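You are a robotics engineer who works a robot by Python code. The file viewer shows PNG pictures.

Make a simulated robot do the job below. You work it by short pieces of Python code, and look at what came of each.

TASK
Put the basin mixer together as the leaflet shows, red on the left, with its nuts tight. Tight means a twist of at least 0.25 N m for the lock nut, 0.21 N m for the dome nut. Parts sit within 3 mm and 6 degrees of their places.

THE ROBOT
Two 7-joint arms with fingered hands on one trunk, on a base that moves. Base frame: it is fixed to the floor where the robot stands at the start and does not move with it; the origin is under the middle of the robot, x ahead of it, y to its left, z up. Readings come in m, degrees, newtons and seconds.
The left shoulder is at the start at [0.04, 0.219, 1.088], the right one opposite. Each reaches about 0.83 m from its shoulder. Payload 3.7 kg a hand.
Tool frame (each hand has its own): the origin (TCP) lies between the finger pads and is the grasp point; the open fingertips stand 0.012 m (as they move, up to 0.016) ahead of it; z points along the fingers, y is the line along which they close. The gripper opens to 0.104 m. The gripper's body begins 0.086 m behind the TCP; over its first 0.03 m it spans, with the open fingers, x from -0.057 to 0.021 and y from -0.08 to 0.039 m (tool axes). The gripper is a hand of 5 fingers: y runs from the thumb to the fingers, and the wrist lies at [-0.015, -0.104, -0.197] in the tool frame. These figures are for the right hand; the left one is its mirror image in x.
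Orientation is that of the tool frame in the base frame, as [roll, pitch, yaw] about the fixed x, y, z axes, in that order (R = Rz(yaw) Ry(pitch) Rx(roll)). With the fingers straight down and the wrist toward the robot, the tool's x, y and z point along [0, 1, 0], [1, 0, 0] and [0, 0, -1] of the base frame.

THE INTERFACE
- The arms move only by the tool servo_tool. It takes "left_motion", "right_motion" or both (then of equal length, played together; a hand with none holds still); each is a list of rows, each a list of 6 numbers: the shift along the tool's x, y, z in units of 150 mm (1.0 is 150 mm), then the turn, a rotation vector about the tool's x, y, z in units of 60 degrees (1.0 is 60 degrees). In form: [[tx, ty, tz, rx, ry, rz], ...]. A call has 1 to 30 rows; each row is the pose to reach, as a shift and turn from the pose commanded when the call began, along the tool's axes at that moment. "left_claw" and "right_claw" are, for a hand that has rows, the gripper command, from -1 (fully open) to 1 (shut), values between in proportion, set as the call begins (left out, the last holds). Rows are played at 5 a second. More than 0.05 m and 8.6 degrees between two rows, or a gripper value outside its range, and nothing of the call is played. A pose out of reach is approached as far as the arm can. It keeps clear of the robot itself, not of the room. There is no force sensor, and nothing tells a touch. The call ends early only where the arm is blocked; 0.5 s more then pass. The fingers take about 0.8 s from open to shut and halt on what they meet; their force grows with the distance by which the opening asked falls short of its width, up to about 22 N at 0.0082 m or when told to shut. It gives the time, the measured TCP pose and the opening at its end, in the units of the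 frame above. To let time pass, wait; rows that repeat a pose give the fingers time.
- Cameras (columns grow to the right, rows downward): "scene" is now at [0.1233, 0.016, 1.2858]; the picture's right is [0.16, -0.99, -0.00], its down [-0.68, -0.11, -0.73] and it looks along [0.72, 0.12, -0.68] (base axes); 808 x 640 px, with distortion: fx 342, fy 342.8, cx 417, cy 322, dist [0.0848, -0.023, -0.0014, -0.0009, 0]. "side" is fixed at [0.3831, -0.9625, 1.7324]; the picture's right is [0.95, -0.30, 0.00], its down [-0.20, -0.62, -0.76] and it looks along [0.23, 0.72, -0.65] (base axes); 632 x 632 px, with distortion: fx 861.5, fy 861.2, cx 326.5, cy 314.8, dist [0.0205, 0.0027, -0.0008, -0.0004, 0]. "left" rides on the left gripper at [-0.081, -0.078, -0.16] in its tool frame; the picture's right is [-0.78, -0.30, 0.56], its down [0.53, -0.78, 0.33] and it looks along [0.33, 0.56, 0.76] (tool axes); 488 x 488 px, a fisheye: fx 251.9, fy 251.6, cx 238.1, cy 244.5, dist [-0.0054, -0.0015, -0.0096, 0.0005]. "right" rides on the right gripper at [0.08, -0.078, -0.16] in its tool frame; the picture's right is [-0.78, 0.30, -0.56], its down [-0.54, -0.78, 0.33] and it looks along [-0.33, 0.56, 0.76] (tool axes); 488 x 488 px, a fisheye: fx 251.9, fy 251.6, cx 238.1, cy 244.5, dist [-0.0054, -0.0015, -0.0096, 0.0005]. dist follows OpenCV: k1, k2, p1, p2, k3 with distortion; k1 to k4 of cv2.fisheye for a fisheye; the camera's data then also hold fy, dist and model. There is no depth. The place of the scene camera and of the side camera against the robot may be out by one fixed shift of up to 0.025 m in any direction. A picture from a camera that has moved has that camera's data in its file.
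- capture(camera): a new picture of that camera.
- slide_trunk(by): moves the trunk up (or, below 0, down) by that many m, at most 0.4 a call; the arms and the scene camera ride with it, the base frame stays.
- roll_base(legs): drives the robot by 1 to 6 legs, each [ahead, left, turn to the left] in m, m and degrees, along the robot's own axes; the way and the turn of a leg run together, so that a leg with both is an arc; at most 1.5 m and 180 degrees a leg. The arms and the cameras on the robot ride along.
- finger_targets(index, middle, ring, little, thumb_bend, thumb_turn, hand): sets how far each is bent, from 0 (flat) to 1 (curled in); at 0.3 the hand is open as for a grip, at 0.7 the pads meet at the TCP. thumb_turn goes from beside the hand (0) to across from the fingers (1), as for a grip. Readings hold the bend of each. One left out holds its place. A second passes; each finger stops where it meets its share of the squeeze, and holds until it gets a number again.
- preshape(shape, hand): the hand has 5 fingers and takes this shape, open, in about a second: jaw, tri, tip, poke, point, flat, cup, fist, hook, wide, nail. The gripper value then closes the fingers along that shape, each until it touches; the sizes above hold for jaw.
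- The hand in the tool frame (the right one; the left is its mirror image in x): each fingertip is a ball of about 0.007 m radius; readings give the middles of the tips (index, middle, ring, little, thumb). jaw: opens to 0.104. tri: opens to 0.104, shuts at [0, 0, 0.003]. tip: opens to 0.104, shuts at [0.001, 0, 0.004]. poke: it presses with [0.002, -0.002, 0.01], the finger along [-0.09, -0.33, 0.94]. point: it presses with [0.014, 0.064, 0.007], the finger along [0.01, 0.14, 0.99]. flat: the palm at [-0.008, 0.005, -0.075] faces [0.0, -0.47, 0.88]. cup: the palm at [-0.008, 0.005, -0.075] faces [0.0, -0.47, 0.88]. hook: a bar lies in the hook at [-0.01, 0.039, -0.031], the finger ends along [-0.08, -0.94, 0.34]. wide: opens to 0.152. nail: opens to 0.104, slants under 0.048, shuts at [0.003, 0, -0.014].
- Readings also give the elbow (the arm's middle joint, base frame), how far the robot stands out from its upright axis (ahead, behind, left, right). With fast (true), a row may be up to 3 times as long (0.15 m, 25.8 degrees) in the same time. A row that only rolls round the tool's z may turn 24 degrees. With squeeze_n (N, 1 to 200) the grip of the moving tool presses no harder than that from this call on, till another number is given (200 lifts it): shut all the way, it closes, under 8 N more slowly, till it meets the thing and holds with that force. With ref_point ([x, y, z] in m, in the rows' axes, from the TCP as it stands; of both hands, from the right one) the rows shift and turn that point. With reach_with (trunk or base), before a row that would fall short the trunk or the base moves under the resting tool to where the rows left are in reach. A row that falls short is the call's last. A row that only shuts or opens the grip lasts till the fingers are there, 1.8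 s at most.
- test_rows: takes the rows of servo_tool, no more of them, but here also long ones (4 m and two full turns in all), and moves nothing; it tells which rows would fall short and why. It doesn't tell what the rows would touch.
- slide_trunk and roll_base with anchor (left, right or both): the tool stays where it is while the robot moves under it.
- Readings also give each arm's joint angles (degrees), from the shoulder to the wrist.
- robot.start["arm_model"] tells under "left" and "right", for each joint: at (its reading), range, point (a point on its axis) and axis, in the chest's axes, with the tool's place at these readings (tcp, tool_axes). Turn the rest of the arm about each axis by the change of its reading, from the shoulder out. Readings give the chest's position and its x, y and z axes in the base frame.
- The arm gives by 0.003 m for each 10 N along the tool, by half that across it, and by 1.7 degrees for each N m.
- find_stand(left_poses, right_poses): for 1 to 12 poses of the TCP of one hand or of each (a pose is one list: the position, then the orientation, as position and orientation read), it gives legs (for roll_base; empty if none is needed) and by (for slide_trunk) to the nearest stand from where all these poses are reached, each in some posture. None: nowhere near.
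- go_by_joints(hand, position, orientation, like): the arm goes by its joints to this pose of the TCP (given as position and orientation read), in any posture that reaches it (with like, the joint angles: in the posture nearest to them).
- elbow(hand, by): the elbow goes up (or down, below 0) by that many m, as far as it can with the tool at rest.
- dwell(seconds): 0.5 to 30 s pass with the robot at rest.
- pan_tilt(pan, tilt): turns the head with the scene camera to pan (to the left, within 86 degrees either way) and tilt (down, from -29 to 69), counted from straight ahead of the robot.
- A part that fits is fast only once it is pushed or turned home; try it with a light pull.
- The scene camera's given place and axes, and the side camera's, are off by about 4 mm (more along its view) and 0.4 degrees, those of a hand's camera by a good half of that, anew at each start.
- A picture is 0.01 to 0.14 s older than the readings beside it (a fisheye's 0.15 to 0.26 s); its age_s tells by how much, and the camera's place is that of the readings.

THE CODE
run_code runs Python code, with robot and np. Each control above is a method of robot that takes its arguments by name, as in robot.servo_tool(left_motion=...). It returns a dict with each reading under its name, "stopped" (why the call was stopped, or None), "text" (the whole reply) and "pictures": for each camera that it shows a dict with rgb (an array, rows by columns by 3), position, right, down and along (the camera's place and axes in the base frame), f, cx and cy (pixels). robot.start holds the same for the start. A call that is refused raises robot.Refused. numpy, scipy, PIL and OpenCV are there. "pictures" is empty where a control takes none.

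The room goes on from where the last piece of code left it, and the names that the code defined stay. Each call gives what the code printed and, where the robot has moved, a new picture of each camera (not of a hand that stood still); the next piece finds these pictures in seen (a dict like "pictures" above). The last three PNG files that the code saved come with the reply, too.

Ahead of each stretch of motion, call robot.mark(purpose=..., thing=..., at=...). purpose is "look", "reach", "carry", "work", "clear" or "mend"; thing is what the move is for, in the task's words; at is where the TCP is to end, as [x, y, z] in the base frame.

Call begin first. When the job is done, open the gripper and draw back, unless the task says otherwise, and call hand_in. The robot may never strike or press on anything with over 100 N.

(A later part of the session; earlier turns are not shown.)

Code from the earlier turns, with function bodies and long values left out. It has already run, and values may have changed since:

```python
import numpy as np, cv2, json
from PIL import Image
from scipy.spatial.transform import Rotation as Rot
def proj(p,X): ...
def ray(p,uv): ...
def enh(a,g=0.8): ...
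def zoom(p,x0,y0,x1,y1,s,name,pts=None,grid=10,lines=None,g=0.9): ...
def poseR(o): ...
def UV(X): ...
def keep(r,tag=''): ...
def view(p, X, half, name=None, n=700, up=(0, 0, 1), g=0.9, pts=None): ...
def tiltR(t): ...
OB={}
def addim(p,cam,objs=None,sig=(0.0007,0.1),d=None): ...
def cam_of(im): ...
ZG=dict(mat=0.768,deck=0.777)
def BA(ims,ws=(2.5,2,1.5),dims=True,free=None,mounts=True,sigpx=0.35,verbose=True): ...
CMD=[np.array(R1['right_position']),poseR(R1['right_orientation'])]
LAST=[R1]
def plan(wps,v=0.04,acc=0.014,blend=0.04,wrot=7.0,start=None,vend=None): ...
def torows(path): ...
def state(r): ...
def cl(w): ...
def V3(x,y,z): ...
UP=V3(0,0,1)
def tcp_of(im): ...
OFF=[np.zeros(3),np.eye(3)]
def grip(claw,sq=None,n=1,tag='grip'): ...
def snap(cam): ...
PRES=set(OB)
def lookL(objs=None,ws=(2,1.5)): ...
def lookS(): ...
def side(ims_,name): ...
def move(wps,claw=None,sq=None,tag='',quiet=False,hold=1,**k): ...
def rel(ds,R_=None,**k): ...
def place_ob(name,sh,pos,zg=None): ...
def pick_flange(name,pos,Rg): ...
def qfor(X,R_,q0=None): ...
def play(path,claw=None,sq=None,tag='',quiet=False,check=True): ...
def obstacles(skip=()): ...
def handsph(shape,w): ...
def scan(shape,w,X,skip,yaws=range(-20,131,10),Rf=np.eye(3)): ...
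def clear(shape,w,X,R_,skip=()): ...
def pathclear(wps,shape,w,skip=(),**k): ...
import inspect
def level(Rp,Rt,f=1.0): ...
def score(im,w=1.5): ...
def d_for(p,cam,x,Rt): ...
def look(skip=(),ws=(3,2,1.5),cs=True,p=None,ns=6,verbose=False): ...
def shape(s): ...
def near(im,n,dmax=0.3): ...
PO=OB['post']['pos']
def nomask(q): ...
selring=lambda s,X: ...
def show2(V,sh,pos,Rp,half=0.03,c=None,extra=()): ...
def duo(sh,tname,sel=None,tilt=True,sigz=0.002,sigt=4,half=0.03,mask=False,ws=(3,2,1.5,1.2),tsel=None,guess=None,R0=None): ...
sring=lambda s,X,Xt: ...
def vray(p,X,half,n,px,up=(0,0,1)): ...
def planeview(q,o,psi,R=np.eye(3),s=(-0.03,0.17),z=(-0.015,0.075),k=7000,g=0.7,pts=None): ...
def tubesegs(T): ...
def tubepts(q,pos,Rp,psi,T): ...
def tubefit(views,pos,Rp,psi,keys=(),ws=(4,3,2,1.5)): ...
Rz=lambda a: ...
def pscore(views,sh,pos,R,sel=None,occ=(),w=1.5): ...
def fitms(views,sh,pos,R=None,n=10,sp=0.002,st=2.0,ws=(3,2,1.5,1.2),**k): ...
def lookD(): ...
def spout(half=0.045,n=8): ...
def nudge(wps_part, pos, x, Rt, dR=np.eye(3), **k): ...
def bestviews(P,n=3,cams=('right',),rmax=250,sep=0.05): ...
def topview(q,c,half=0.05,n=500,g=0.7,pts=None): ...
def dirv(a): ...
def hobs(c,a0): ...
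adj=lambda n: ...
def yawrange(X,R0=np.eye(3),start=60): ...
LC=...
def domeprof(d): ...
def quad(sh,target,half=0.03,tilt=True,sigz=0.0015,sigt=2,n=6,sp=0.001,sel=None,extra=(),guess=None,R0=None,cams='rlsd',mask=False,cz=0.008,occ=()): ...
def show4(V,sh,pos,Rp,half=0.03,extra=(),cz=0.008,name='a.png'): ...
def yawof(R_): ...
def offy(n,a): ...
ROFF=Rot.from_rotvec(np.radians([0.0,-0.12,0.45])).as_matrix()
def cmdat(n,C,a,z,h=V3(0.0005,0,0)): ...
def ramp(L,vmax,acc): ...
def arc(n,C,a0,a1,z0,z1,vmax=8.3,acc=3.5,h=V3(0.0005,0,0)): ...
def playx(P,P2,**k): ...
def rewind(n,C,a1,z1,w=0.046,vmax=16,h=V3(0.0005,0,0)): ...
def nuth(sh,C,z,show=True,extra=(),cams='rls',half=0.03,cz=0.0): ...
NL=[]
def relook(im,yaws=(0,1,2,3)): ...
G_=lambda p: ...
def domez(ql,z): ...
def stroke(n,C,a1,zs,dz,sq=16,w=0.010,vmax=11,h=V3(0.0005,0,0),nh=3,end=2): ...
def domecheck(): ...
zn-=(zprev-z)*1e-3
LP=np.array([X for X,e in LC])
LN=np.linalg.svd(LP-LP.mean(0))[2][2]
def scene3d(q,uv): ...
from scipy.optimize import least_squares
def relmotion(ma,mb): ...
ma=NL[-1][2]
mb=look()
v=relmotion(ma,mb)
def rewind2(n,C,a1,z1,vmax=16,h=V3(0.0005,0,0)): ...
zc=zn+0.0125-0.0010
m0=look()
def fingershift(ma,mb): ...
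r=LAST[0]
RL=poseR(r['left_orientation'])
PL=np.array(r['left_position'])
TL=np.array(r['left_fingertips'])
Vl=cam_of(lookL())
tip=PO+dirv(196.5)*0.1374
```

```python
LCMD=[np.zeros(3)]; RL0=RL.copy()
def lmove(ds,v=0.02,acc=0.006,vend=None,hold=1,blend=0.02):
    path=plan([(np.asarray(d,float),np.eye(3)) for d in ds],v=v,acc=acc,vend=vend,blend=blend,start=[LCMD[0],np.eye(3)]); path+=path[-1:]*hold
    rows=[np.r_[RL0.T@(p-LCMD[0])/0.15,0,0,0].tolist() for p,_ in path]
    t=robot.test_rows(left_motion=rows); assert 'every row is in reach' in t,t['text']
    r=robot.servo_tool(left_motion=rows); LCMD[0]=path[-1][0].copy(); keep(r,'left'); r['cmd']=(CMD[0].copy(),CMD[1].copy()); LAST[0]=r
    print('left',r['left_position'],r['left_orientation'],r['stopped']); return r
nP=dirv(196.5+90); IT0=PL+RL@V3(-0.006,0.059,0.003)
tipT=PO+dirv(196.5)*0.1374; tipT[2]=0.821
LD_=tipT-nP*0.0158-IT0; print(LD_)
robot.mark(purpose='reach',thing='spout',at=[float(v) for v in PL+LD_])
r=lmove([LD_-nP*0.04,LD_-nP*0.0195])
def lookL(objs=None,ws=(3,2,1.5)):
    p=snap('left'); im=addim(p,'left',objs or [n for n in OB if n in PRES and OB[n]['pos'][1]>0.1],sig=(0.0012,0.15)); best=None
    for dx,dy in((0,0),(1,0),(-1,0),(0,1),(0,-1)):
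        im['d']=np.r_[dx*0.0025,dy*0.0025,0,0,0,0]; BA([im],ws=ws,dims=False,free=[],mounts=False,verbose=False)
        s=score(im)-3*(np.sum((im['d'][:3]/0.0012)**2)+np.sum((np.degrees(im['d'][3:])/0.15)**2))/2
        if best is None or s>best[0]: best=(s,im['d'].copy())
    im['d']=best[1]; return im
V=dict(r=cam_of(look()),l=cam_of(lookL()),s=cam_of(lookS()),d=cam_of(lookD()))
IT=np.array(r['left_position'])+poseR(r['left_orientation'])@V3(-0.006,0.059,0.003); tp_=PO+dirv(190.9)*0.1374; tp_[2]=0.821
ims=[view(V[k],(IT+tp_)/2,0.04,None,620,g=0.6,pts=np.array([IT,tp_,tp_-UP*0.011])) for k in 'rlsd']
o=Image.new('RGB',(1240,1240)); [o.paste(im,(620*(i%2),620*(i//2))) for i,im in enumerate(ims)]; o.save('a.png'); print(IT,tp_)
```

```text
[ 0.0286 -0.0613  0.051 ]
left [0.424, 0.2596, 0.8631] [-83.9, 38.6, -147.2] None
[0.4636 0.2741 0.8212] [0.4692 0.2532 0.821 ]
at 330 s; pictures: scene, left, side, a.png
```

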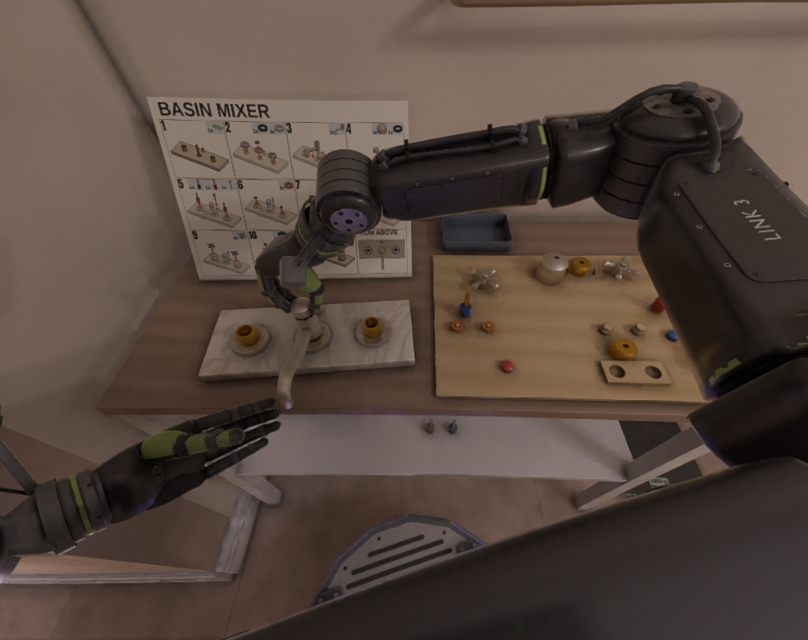

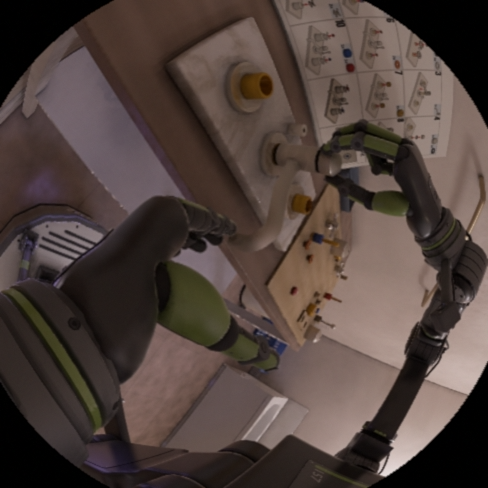

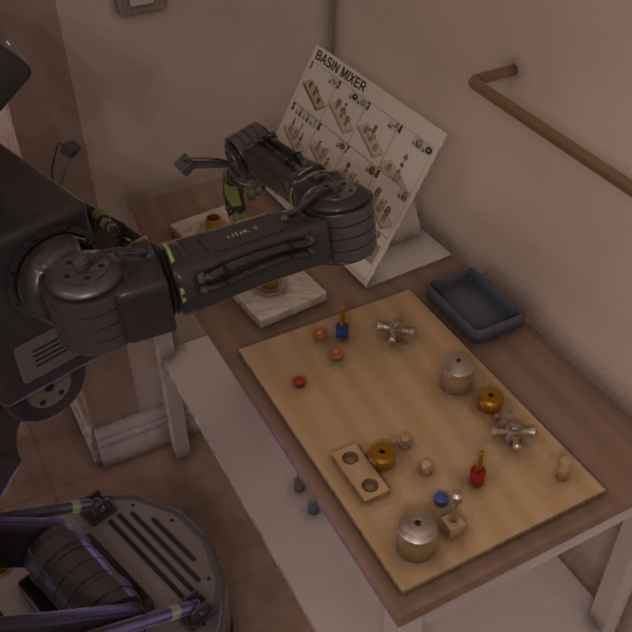

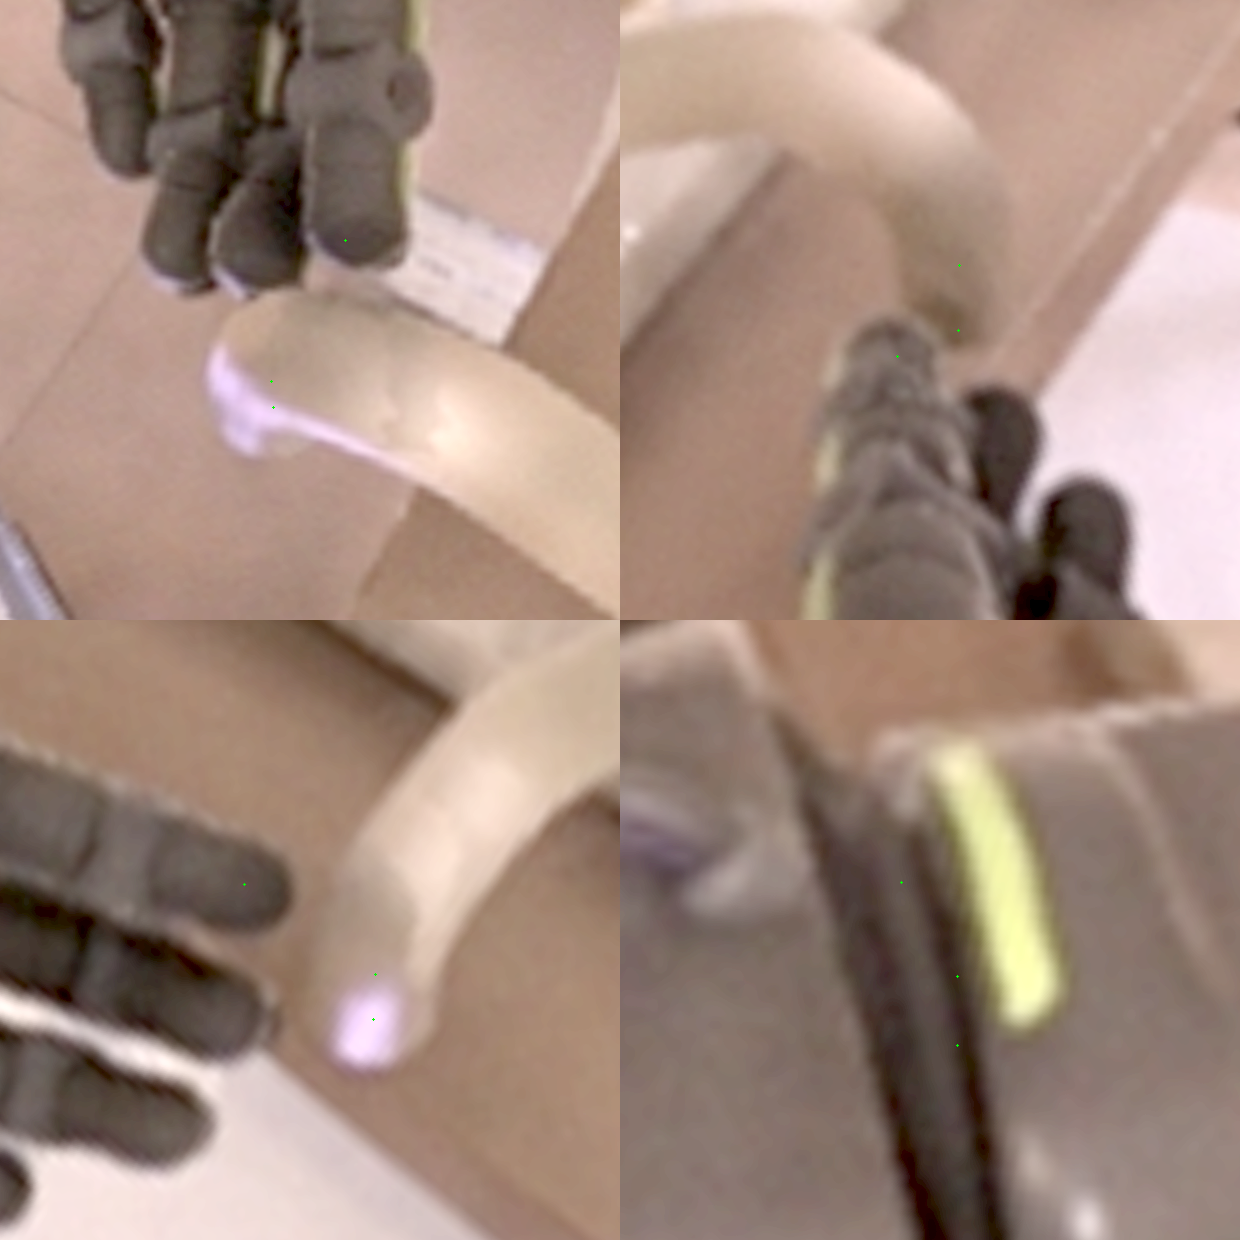

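```python
robot.mark(purpose='work',thing='spout',at=[float(v) for v in PL+LD_])
LD_=LD_+dirv(196.5)*0.001+nP*0.001
r=lmove([LD_],v=0.004,acc=0.002,vend=0.0015)
def spoutpsi(V,p0=196.3): return tubefit([V[k] for k in 'rls'],OB['hubP']['pos']+V3(0.0005,0,0),tiltR(np.radians([-0.1,-1.1])),p0,ws=(8,5,3,2,1.5))[0]
V=dict(r=cam_of(look()),l=cam_of(lookL()),s=cam_of(lookS())); psi=spoutpsi(V); print(domez(V['l'],0))
side([view(V[k],tipT,0.04,None,500,g=0.6) for k in 'rls'],'a.png')
```

```text
left [0.4285, 0.2416, 0.8629] [-84.1, 38.6, -147.1] None
tube psi 195.60 {'z0': 24.2, 'z1': 31.5, 'z2': 51.0, 's3': 137.4, 'r': 8.5} n 184 mad 0.37
874.6956033465918
at 332 s; pictures: scene, left, side, a.png
```

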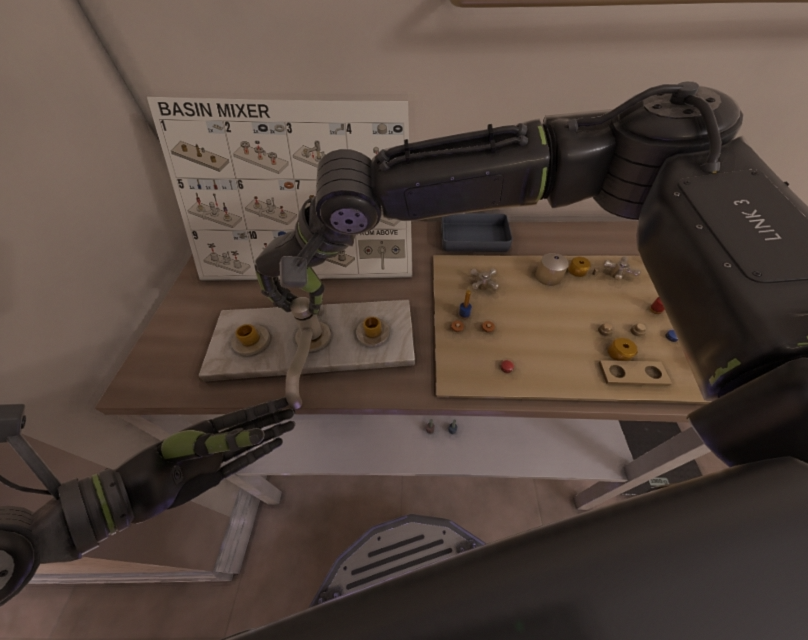

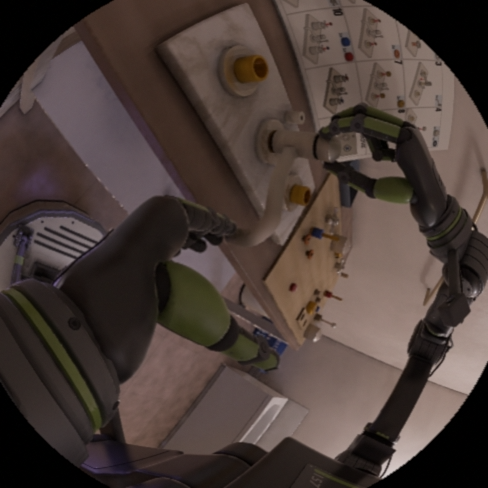

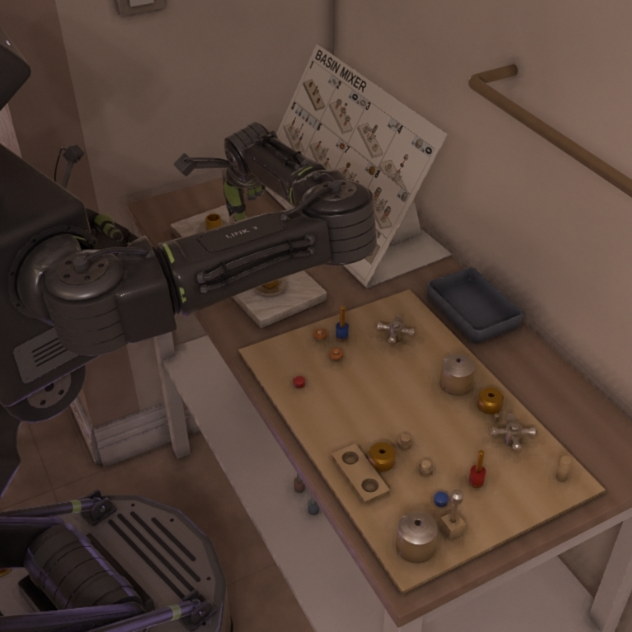

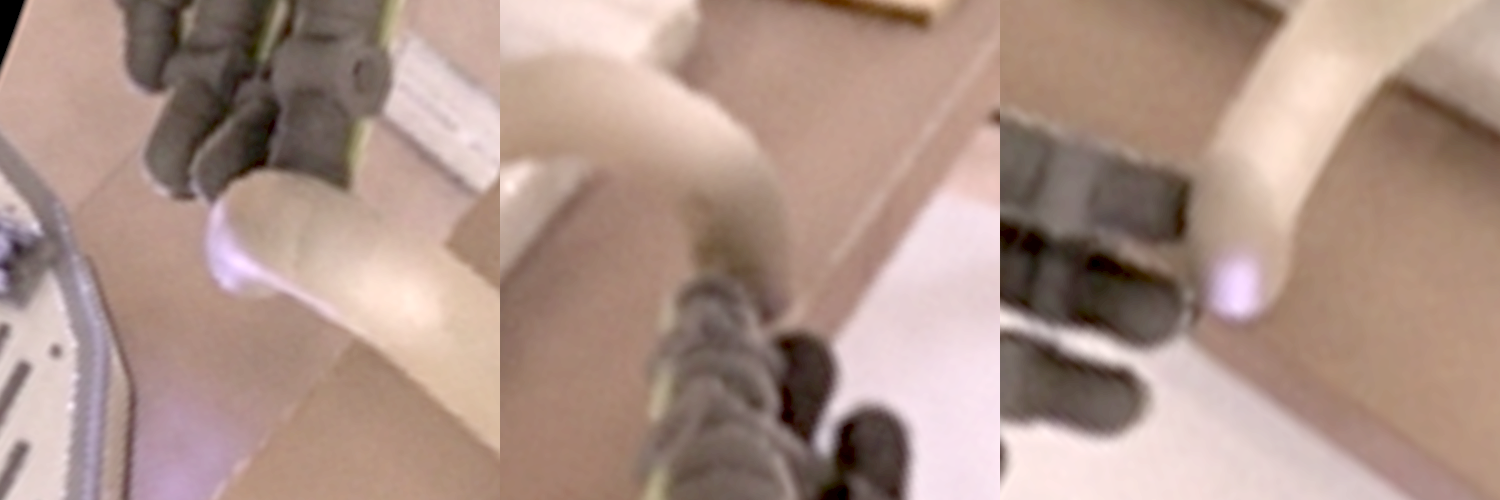

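```python
robot.mark(purpose='work',thing='dome nut',at=[float(v) for v in CMD[0]+OFF[0]])
m0=look()
r=stroke('post',PO,35,zc,0.0,sq=200,w=0.008,vmax=6,nh=0)
psi,z=domecheck(); state(r)
side([zoom(m_['p'],190,230,290,340,7,None,grid=0,g=0.6) for m_ in (m0,NL[-1][2])],'b.png')
fingershift(m0,NL[-1][2]); fingershift(NL[-4][2],NL[-1][2])
```

```text
nut z 850.59 mm xy [0.2 0.1] in tool [-0.4 -0.3 11.3] off [-4.4  0.4 -0.8] [-0.12 -0.08  0.67] w 0.0221 tips [[8.9, 17.5, 2.9], [-8.0, 16.6, 2.9], [-3.4, -21.2, 2.2]]
tube psi 196.04 {'z0': 24.2, 'z1': 31.5, 'z2': 51.0, 's3': 137.4, 'r': 8.5} n 190 mad 0.23
top 875.94
t 335.3 pos [0.6042, 0.2779, 0.863] read-cmd mm [-4.6 -1.5  0.3] deg [-0.14 -0.1   0.55] w 0.0221 q [95.0, 11.4, -99.7, 102.6, 55.3, -77.8, 89.9] elb [0.6467, -0.0609, 1.1112]
  tips [[8.9, 17.5, 2.9], [-8.0, 16.6, 2.9], [-25.2, -3.6, -66.2], [-36.9, -5.8, -71.5], [-3.4, -21.2, 2.2]] bend [0.63, 0.63, 1.0, 1.0, 0.59, 1.0]
[('index', [-0.43, 0.6], 0.91), ('middle', [0.19, -0.47], 0.77), ('thumb', [3.22, 1.39], 0.91), ('palm', [0.01, 0.03], 0.94)]
[('index', [1.14, 0.07], 0.97), ('middle', [0.94, 0.15], 0.92), ('thumb', [3.42, 2.27], 0.98), ('palm', [-0.36, 0.01], 0.98)]
at 335 s; pictures: scene, right, side, a.png, b.png
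```

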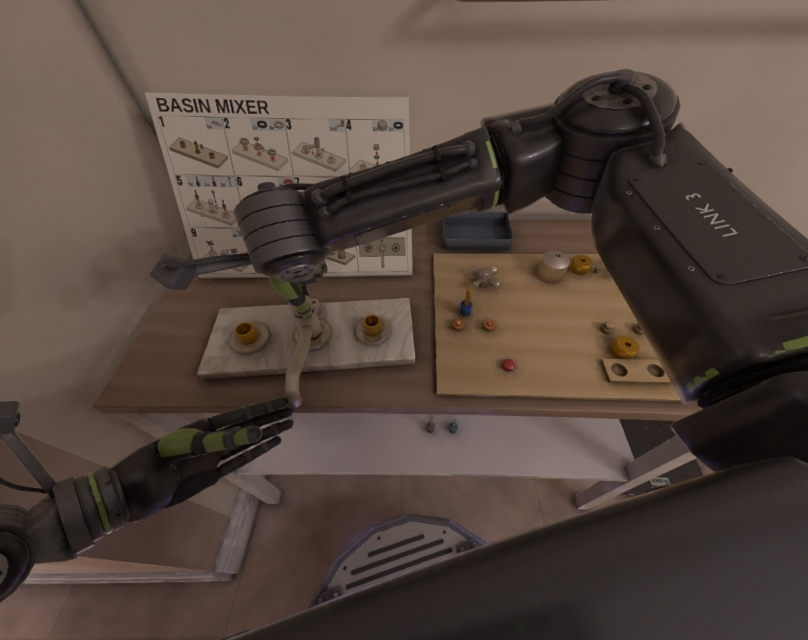

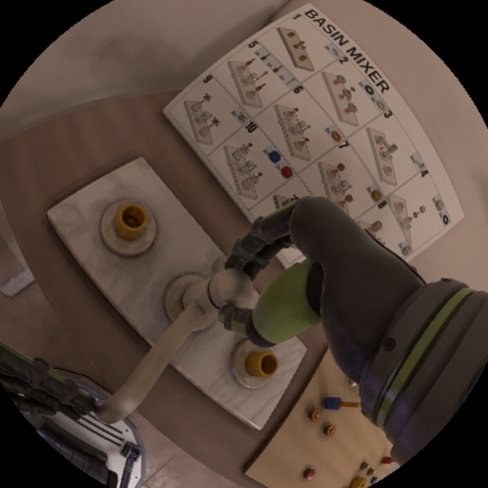

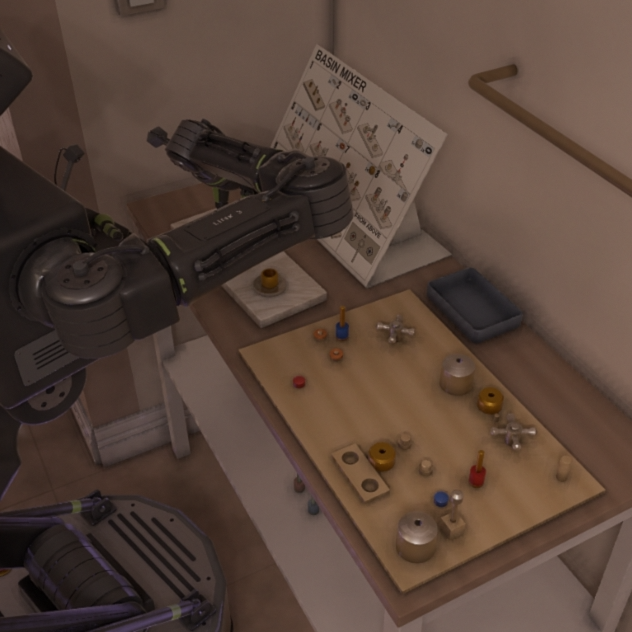

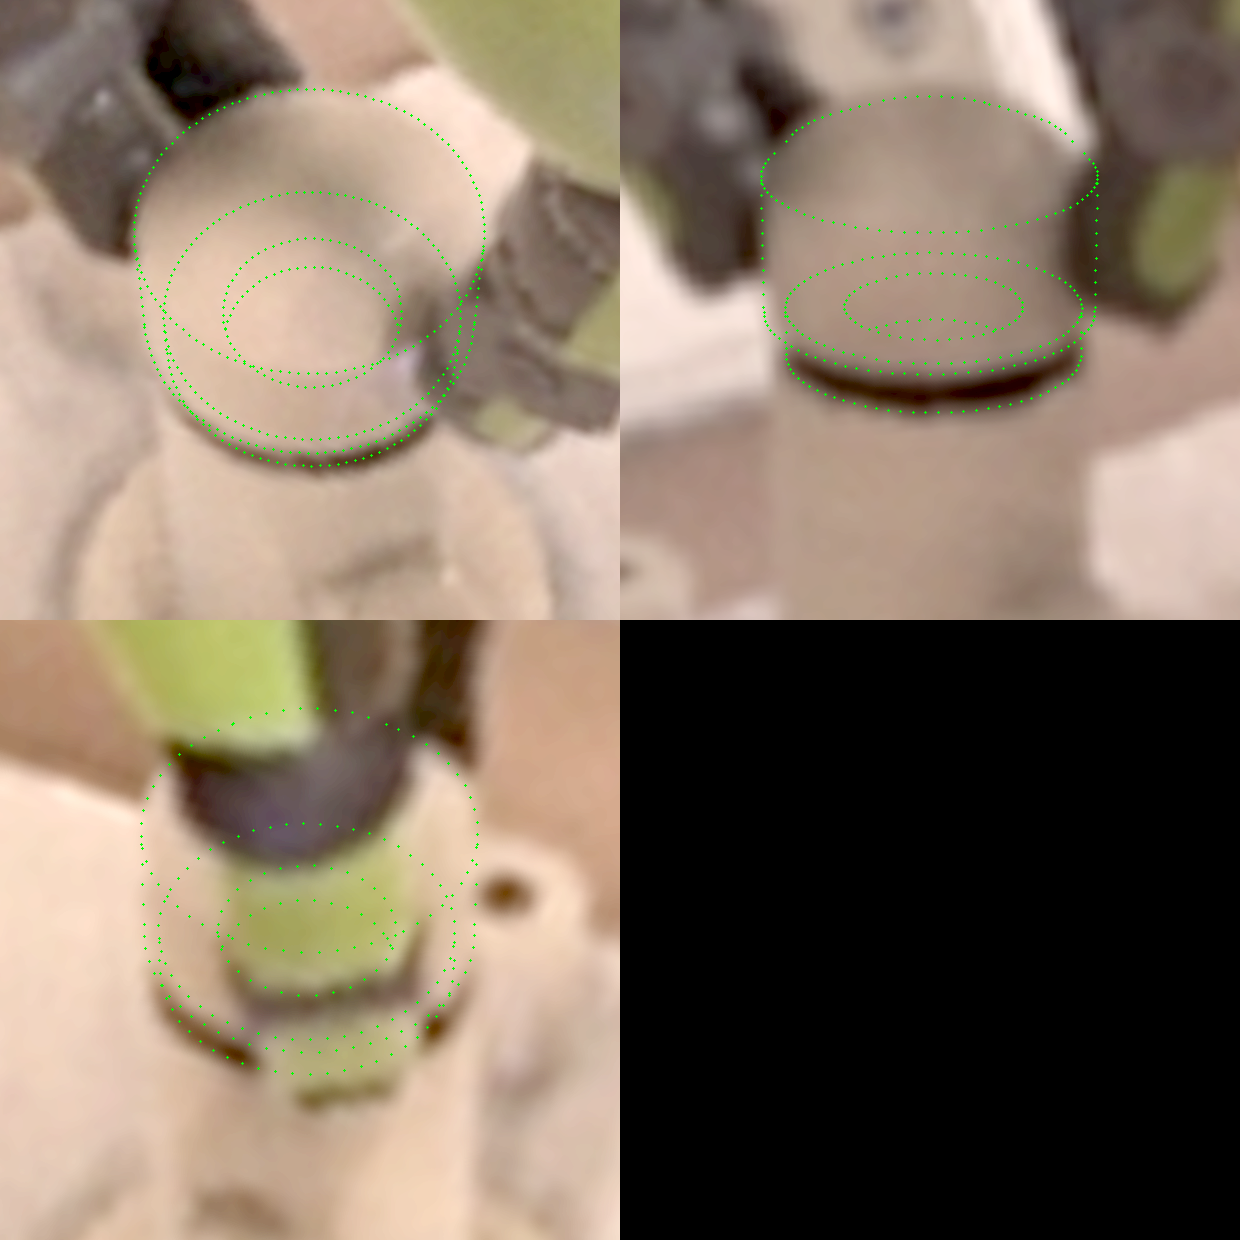

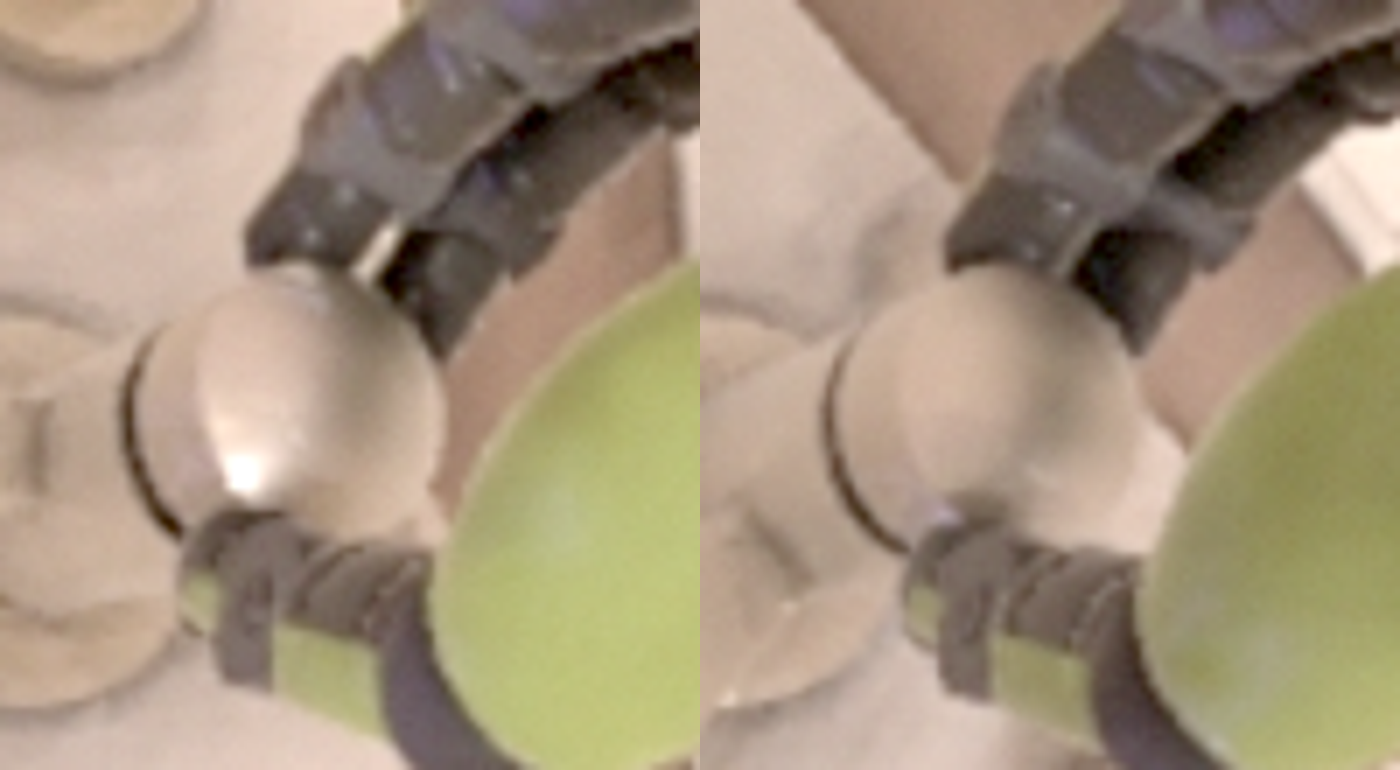

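```python
ma=NL[-1][2]
r=grip(cl(0.046),n=3)
mb=look(); v=relmotion(ma,mb)
zc=0.8506+0.0125-0.0005
r=rewind2('post',PO,110,zc)
r=grip(cl(0.008),200,n=4); m0=look()
r=stroke('post',PO,75,zc,0.0,sq=200,w=0.008,vmax=6,nh=0)
psi,z=domecheck(); state(r)
side([zoom(m_['p'],190,230,290,340,7,None,grid=0,g=0.6) for m_ in (m0,NL[-1][2])],'b.png')
fingershift(m0,NL[-1][2]); fingershift(NL[-5][2],NL[-1][2])
```

```text
t 337.2 pos [0.6046, 0.2788, 0.8656] read-cmd mm [-4.2 -0.6  2.9] deg [-0.2  -0.01  0.45] w 0.0477 q [95.2, 11.3, -99.6, 102.4, 55.7, -78.0, 89.7] elb [0.643, -0.06, 1.1135]
  tips [[8.5, 30.2, 3.1], [-7.6, 29.9, 3.8], [-25.1, -7.0, -55.7], [-36.1, -8.3, -61.0], [0.5, -31.6, 2.6]] bend [0.52, 0.52, 0.95, 0.96, 0.51, 1.0]
n 213 shift mm [ 0.32 -0.52  1.89] turn deg [-0.122  0.036 -0.112] sd [0.007 0.013 0.009] mad 0.03
t 341.4 pos [0.6032, 0.2798, 0.8638] read-cmd mm [-5.  -0.9  1.2] deg [0.12 0.14 0.25] w 0.0249 q [87.9, 20.4, -91.8, 87.9, 99.9, -51.7, -19.5] elb [0.6581, -0.1064, 1.0768]
  tips [[8.6, 18.6, 2.9], [-9.2, 17.3, 3.9], [-24.5, -6.1, -64.1], [-36.2, -6.6, -69.6], [0.3, -21.1, 3.8]] bend [0.62, 0.62, 1.0, 1.0, 0.59, 1.0]
nut z 850.32 mm xy [0.3 0.3] in tool [-0.3  0.4 12.5] off [-4.6 -0.8  0.2] [-0.19 -0.03  0.82] w 0.021 tips [[9.1, 18.3, 4.1], [-9.2, 17.3, 3.9], [-1.8, -19.3, 2.4]]
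tube psi 196.61 {'z0': 24.2, 'z1': 31.5, 'z2': 51.0, 's3': 137.4, 'r': 8.5} n 189 mad 0.31
top 874.21
t 343.4 pos [0.6055, 0.2784, 0.8642] read-cmd mm [-3.1 -1.6  1.6] deg [-0.07  0.    0.65] w 0.021 q [97.0, 20.2, -102.1, 100.8, 70.4, -49.2, 42.4] elb [0.6547, -0.1079, 1.1129]
  tips [[9.1, 18.3, 4.1], [-9.2, 17.3, 3.9], [-24.4, -4.2, -65.3], [-37.1, -5.1, -70.7], [-1.8, -19.3, 2.4]] bend [0.62, 0.63, 1.0, 1.0, 0.59, 1.0]
[('index', [-0.47, 1.17], 0.8), ('middle', [0.95, 1.89], 0.67), ('thumb', [4.28, 0.44], 0.83), ('palm', [-1.18, -1.67], 0.87)]
[('index', [-0.68, -0.38], 0.86), ('middle', [0.62, 0.2], 0.75), ('thumb', [3.86, 1.98], 0.97), ('palm', [-1.5, -0.5], 0.95)]
at 343 s; pictures: scene, right, side, a.png, b.png
```

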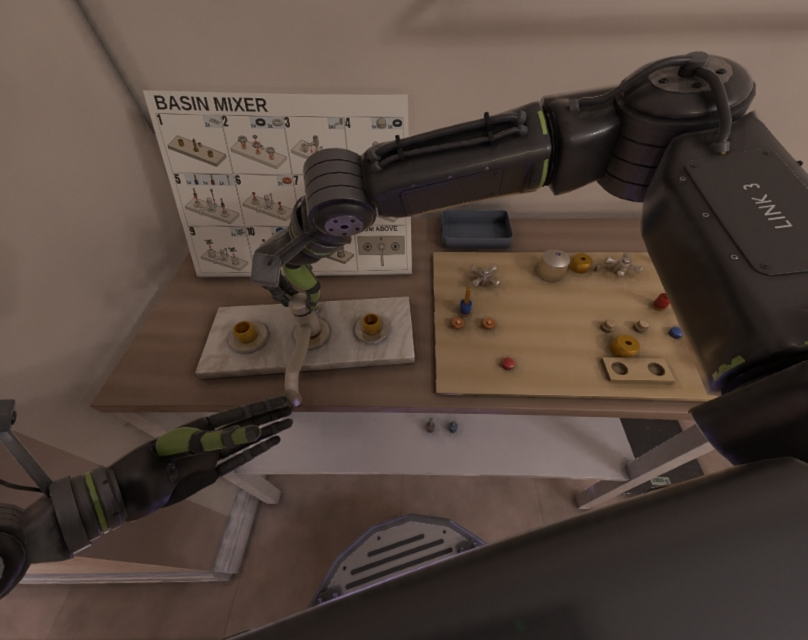

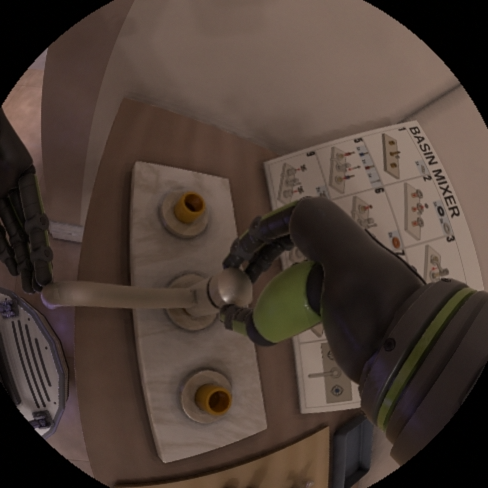

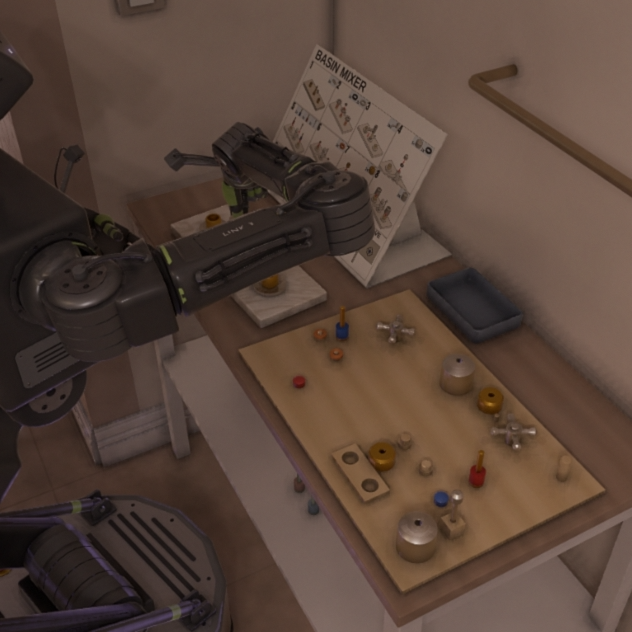

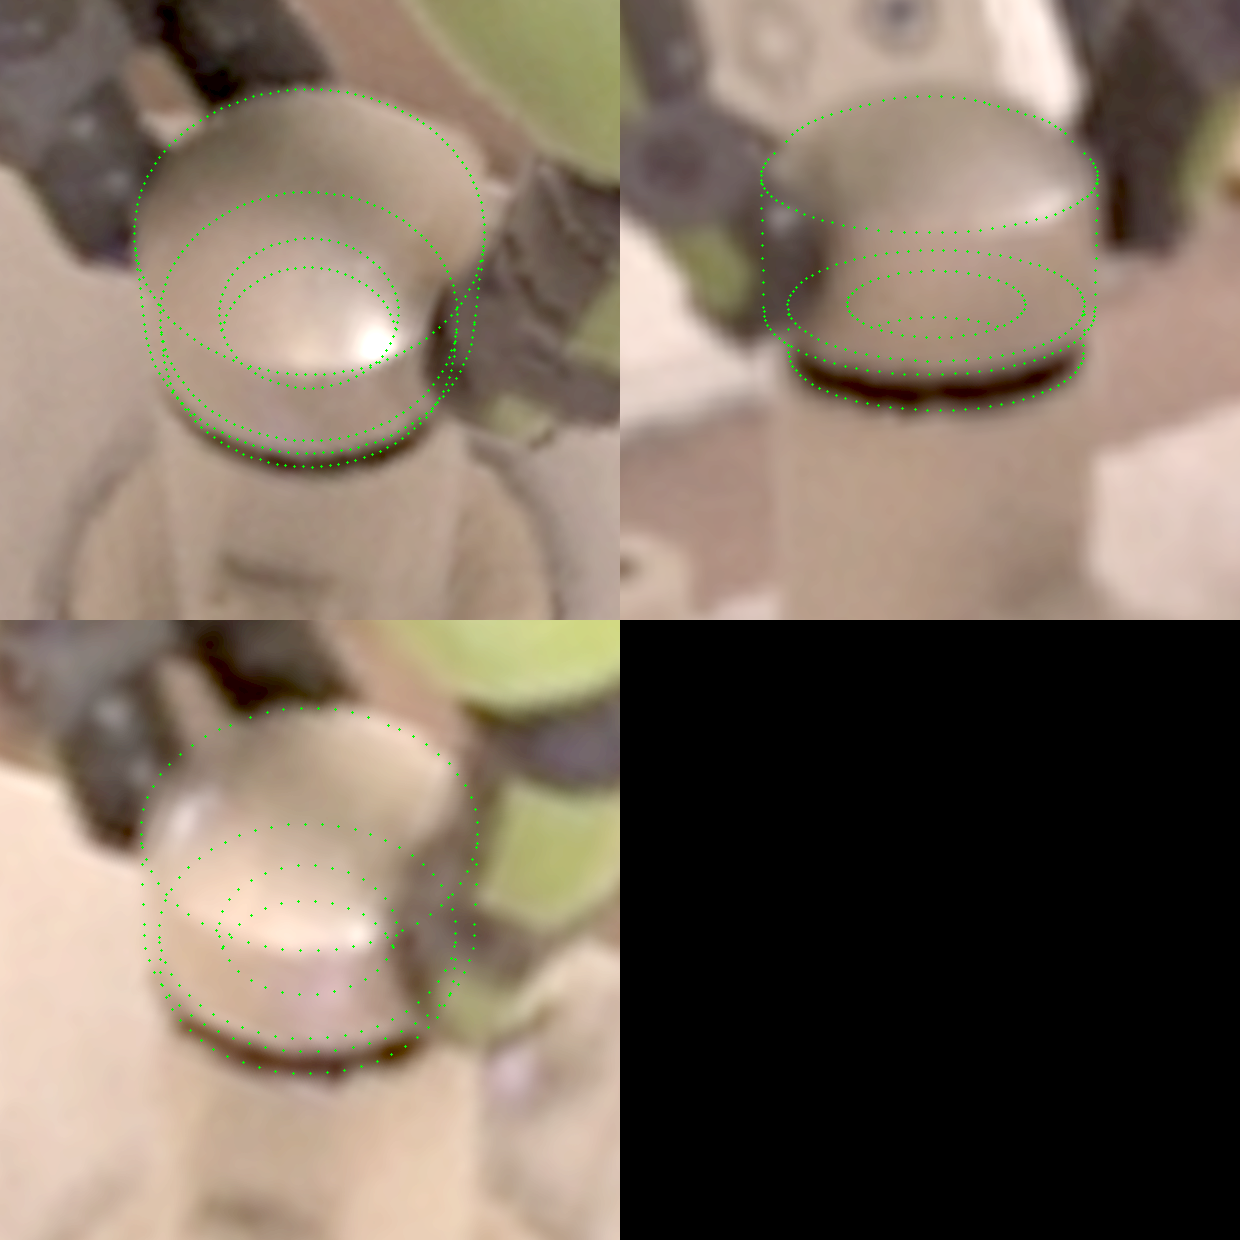

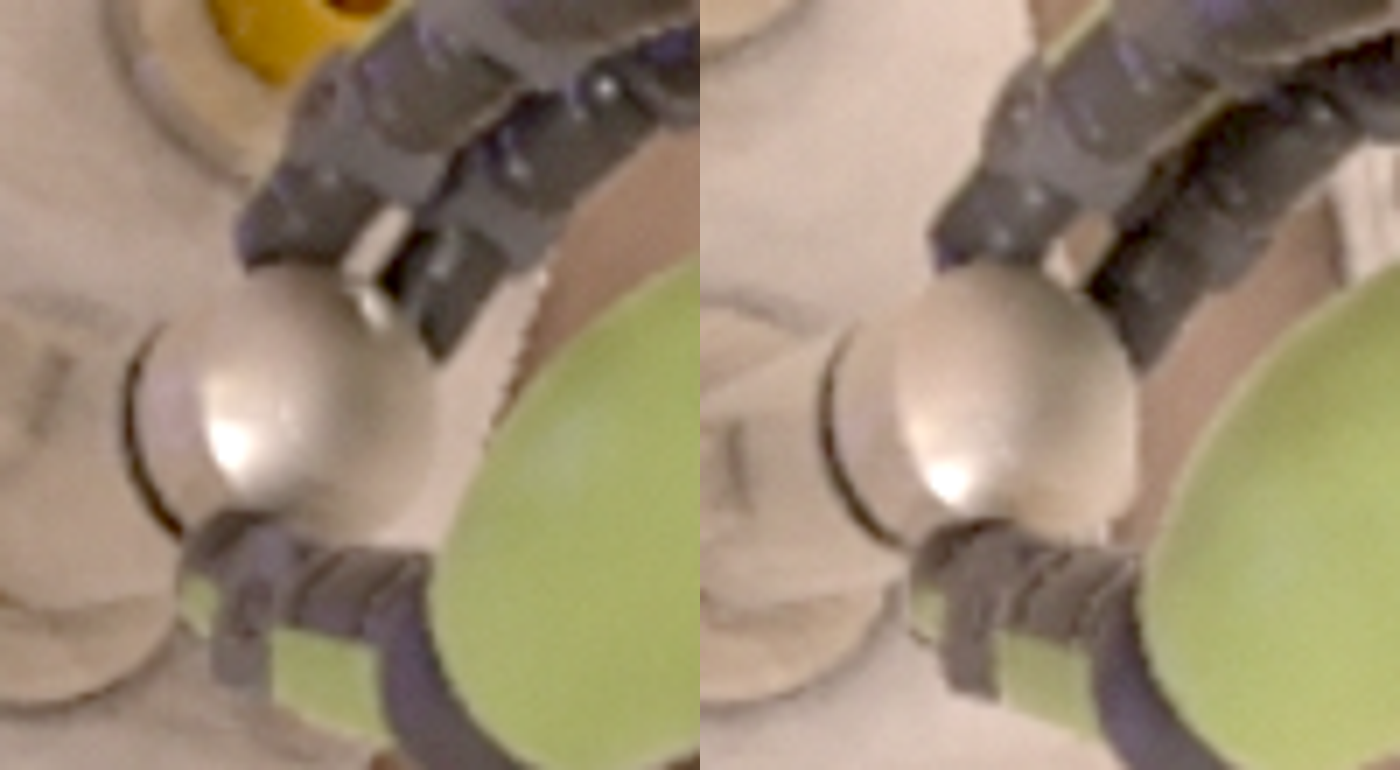

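```python
m1=NL[-1][2]
r=stroke('post',PO,40,zc,0.0,sq=200,w=0.008,vmax=6,nh=0)
psi,z=domecheck(); state(r)
side([zoom(m_['p'],190,230,290,340,5,None,grid=0,g=0.6) for m_ in (m0,m1,NL[-1][2])],'b.png')
fingershift(m0,NL[-1][2]); fingershift(m1,NL[-1][2]); fingershift(NL[-6][2],NL[-1][2]); fingershift(NL[-3][2],NL[-1][2])
```

```text
nut z 850.43 mm xy [0.3 0.2] in tool [-0.3  0.4 11.9] off [-4.7 -0.2 -0.3] [0.12 0.09 1.37] w 0.0203 tips [[8.0, 18.6, 3.3], [-10.1, 14.2, 2.4], [0.8, -19.6, 2.7]]
tube psi 196.29 {'z0': 24.2, 'z1': 31.5, 'z2': 51.0, 's3': 137.4, 'r': 8.5} n 191 mad 0.32
top 875.67
t 345.7 pos [0.607, 0.2767, 0.8642] read-cmd mm [-1.8 -2.7  1.6] deg [ 0.08 -0.06  0.95] w 0.0203 q [97.0, 13.2, -101.5, 103.5, 56.7, -72.5, 85.6] elb [0.6469, -0.0711, 1.1171]
  tips [[8.0, 18.6, 3.3], [-10.1, 14.2, 2.4], [-24.4, -4.2, -65.3], [-37.1, -5.1, -70.7], [0.8, -19.6, 2.7]] bend [0.61, 0.65, 1.0, 1.0, 0.6, 1.0]
[('index', [-0.02, 0.64], 0.76), ('middle', [0.49, 0.94], 0.72), ('thumb', [2.88, -0.9], 0.73), ('palm', [-1.59, -2.19], 0.86)]
[('index', [0.54, -0.63], 0.82), ('middle', [-0.58, -0.32], 0.79), ('thumb', [-1.35, -1.23], 0.95), ('palm', [0.24, -0.29], 0.97)]
[('index', [-0.15, -0.7], 0.97), ('middle', [-0.12, 0.24], 0.97), ('thumb', [2.47, 0.55], 0.98), ('palm', [-1.34, -0.86], 0.98)]
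[('index', [-1.32, -0.74], 0.96), ('middle', [-1.27, -0.18], 0.9), ('thumb', [-0.86, -1.62], 0.99), ('palm', [-1.02, -0.91], 0.98)]
at 346 s; pictures: scene, right, side, a.png, b.png
```

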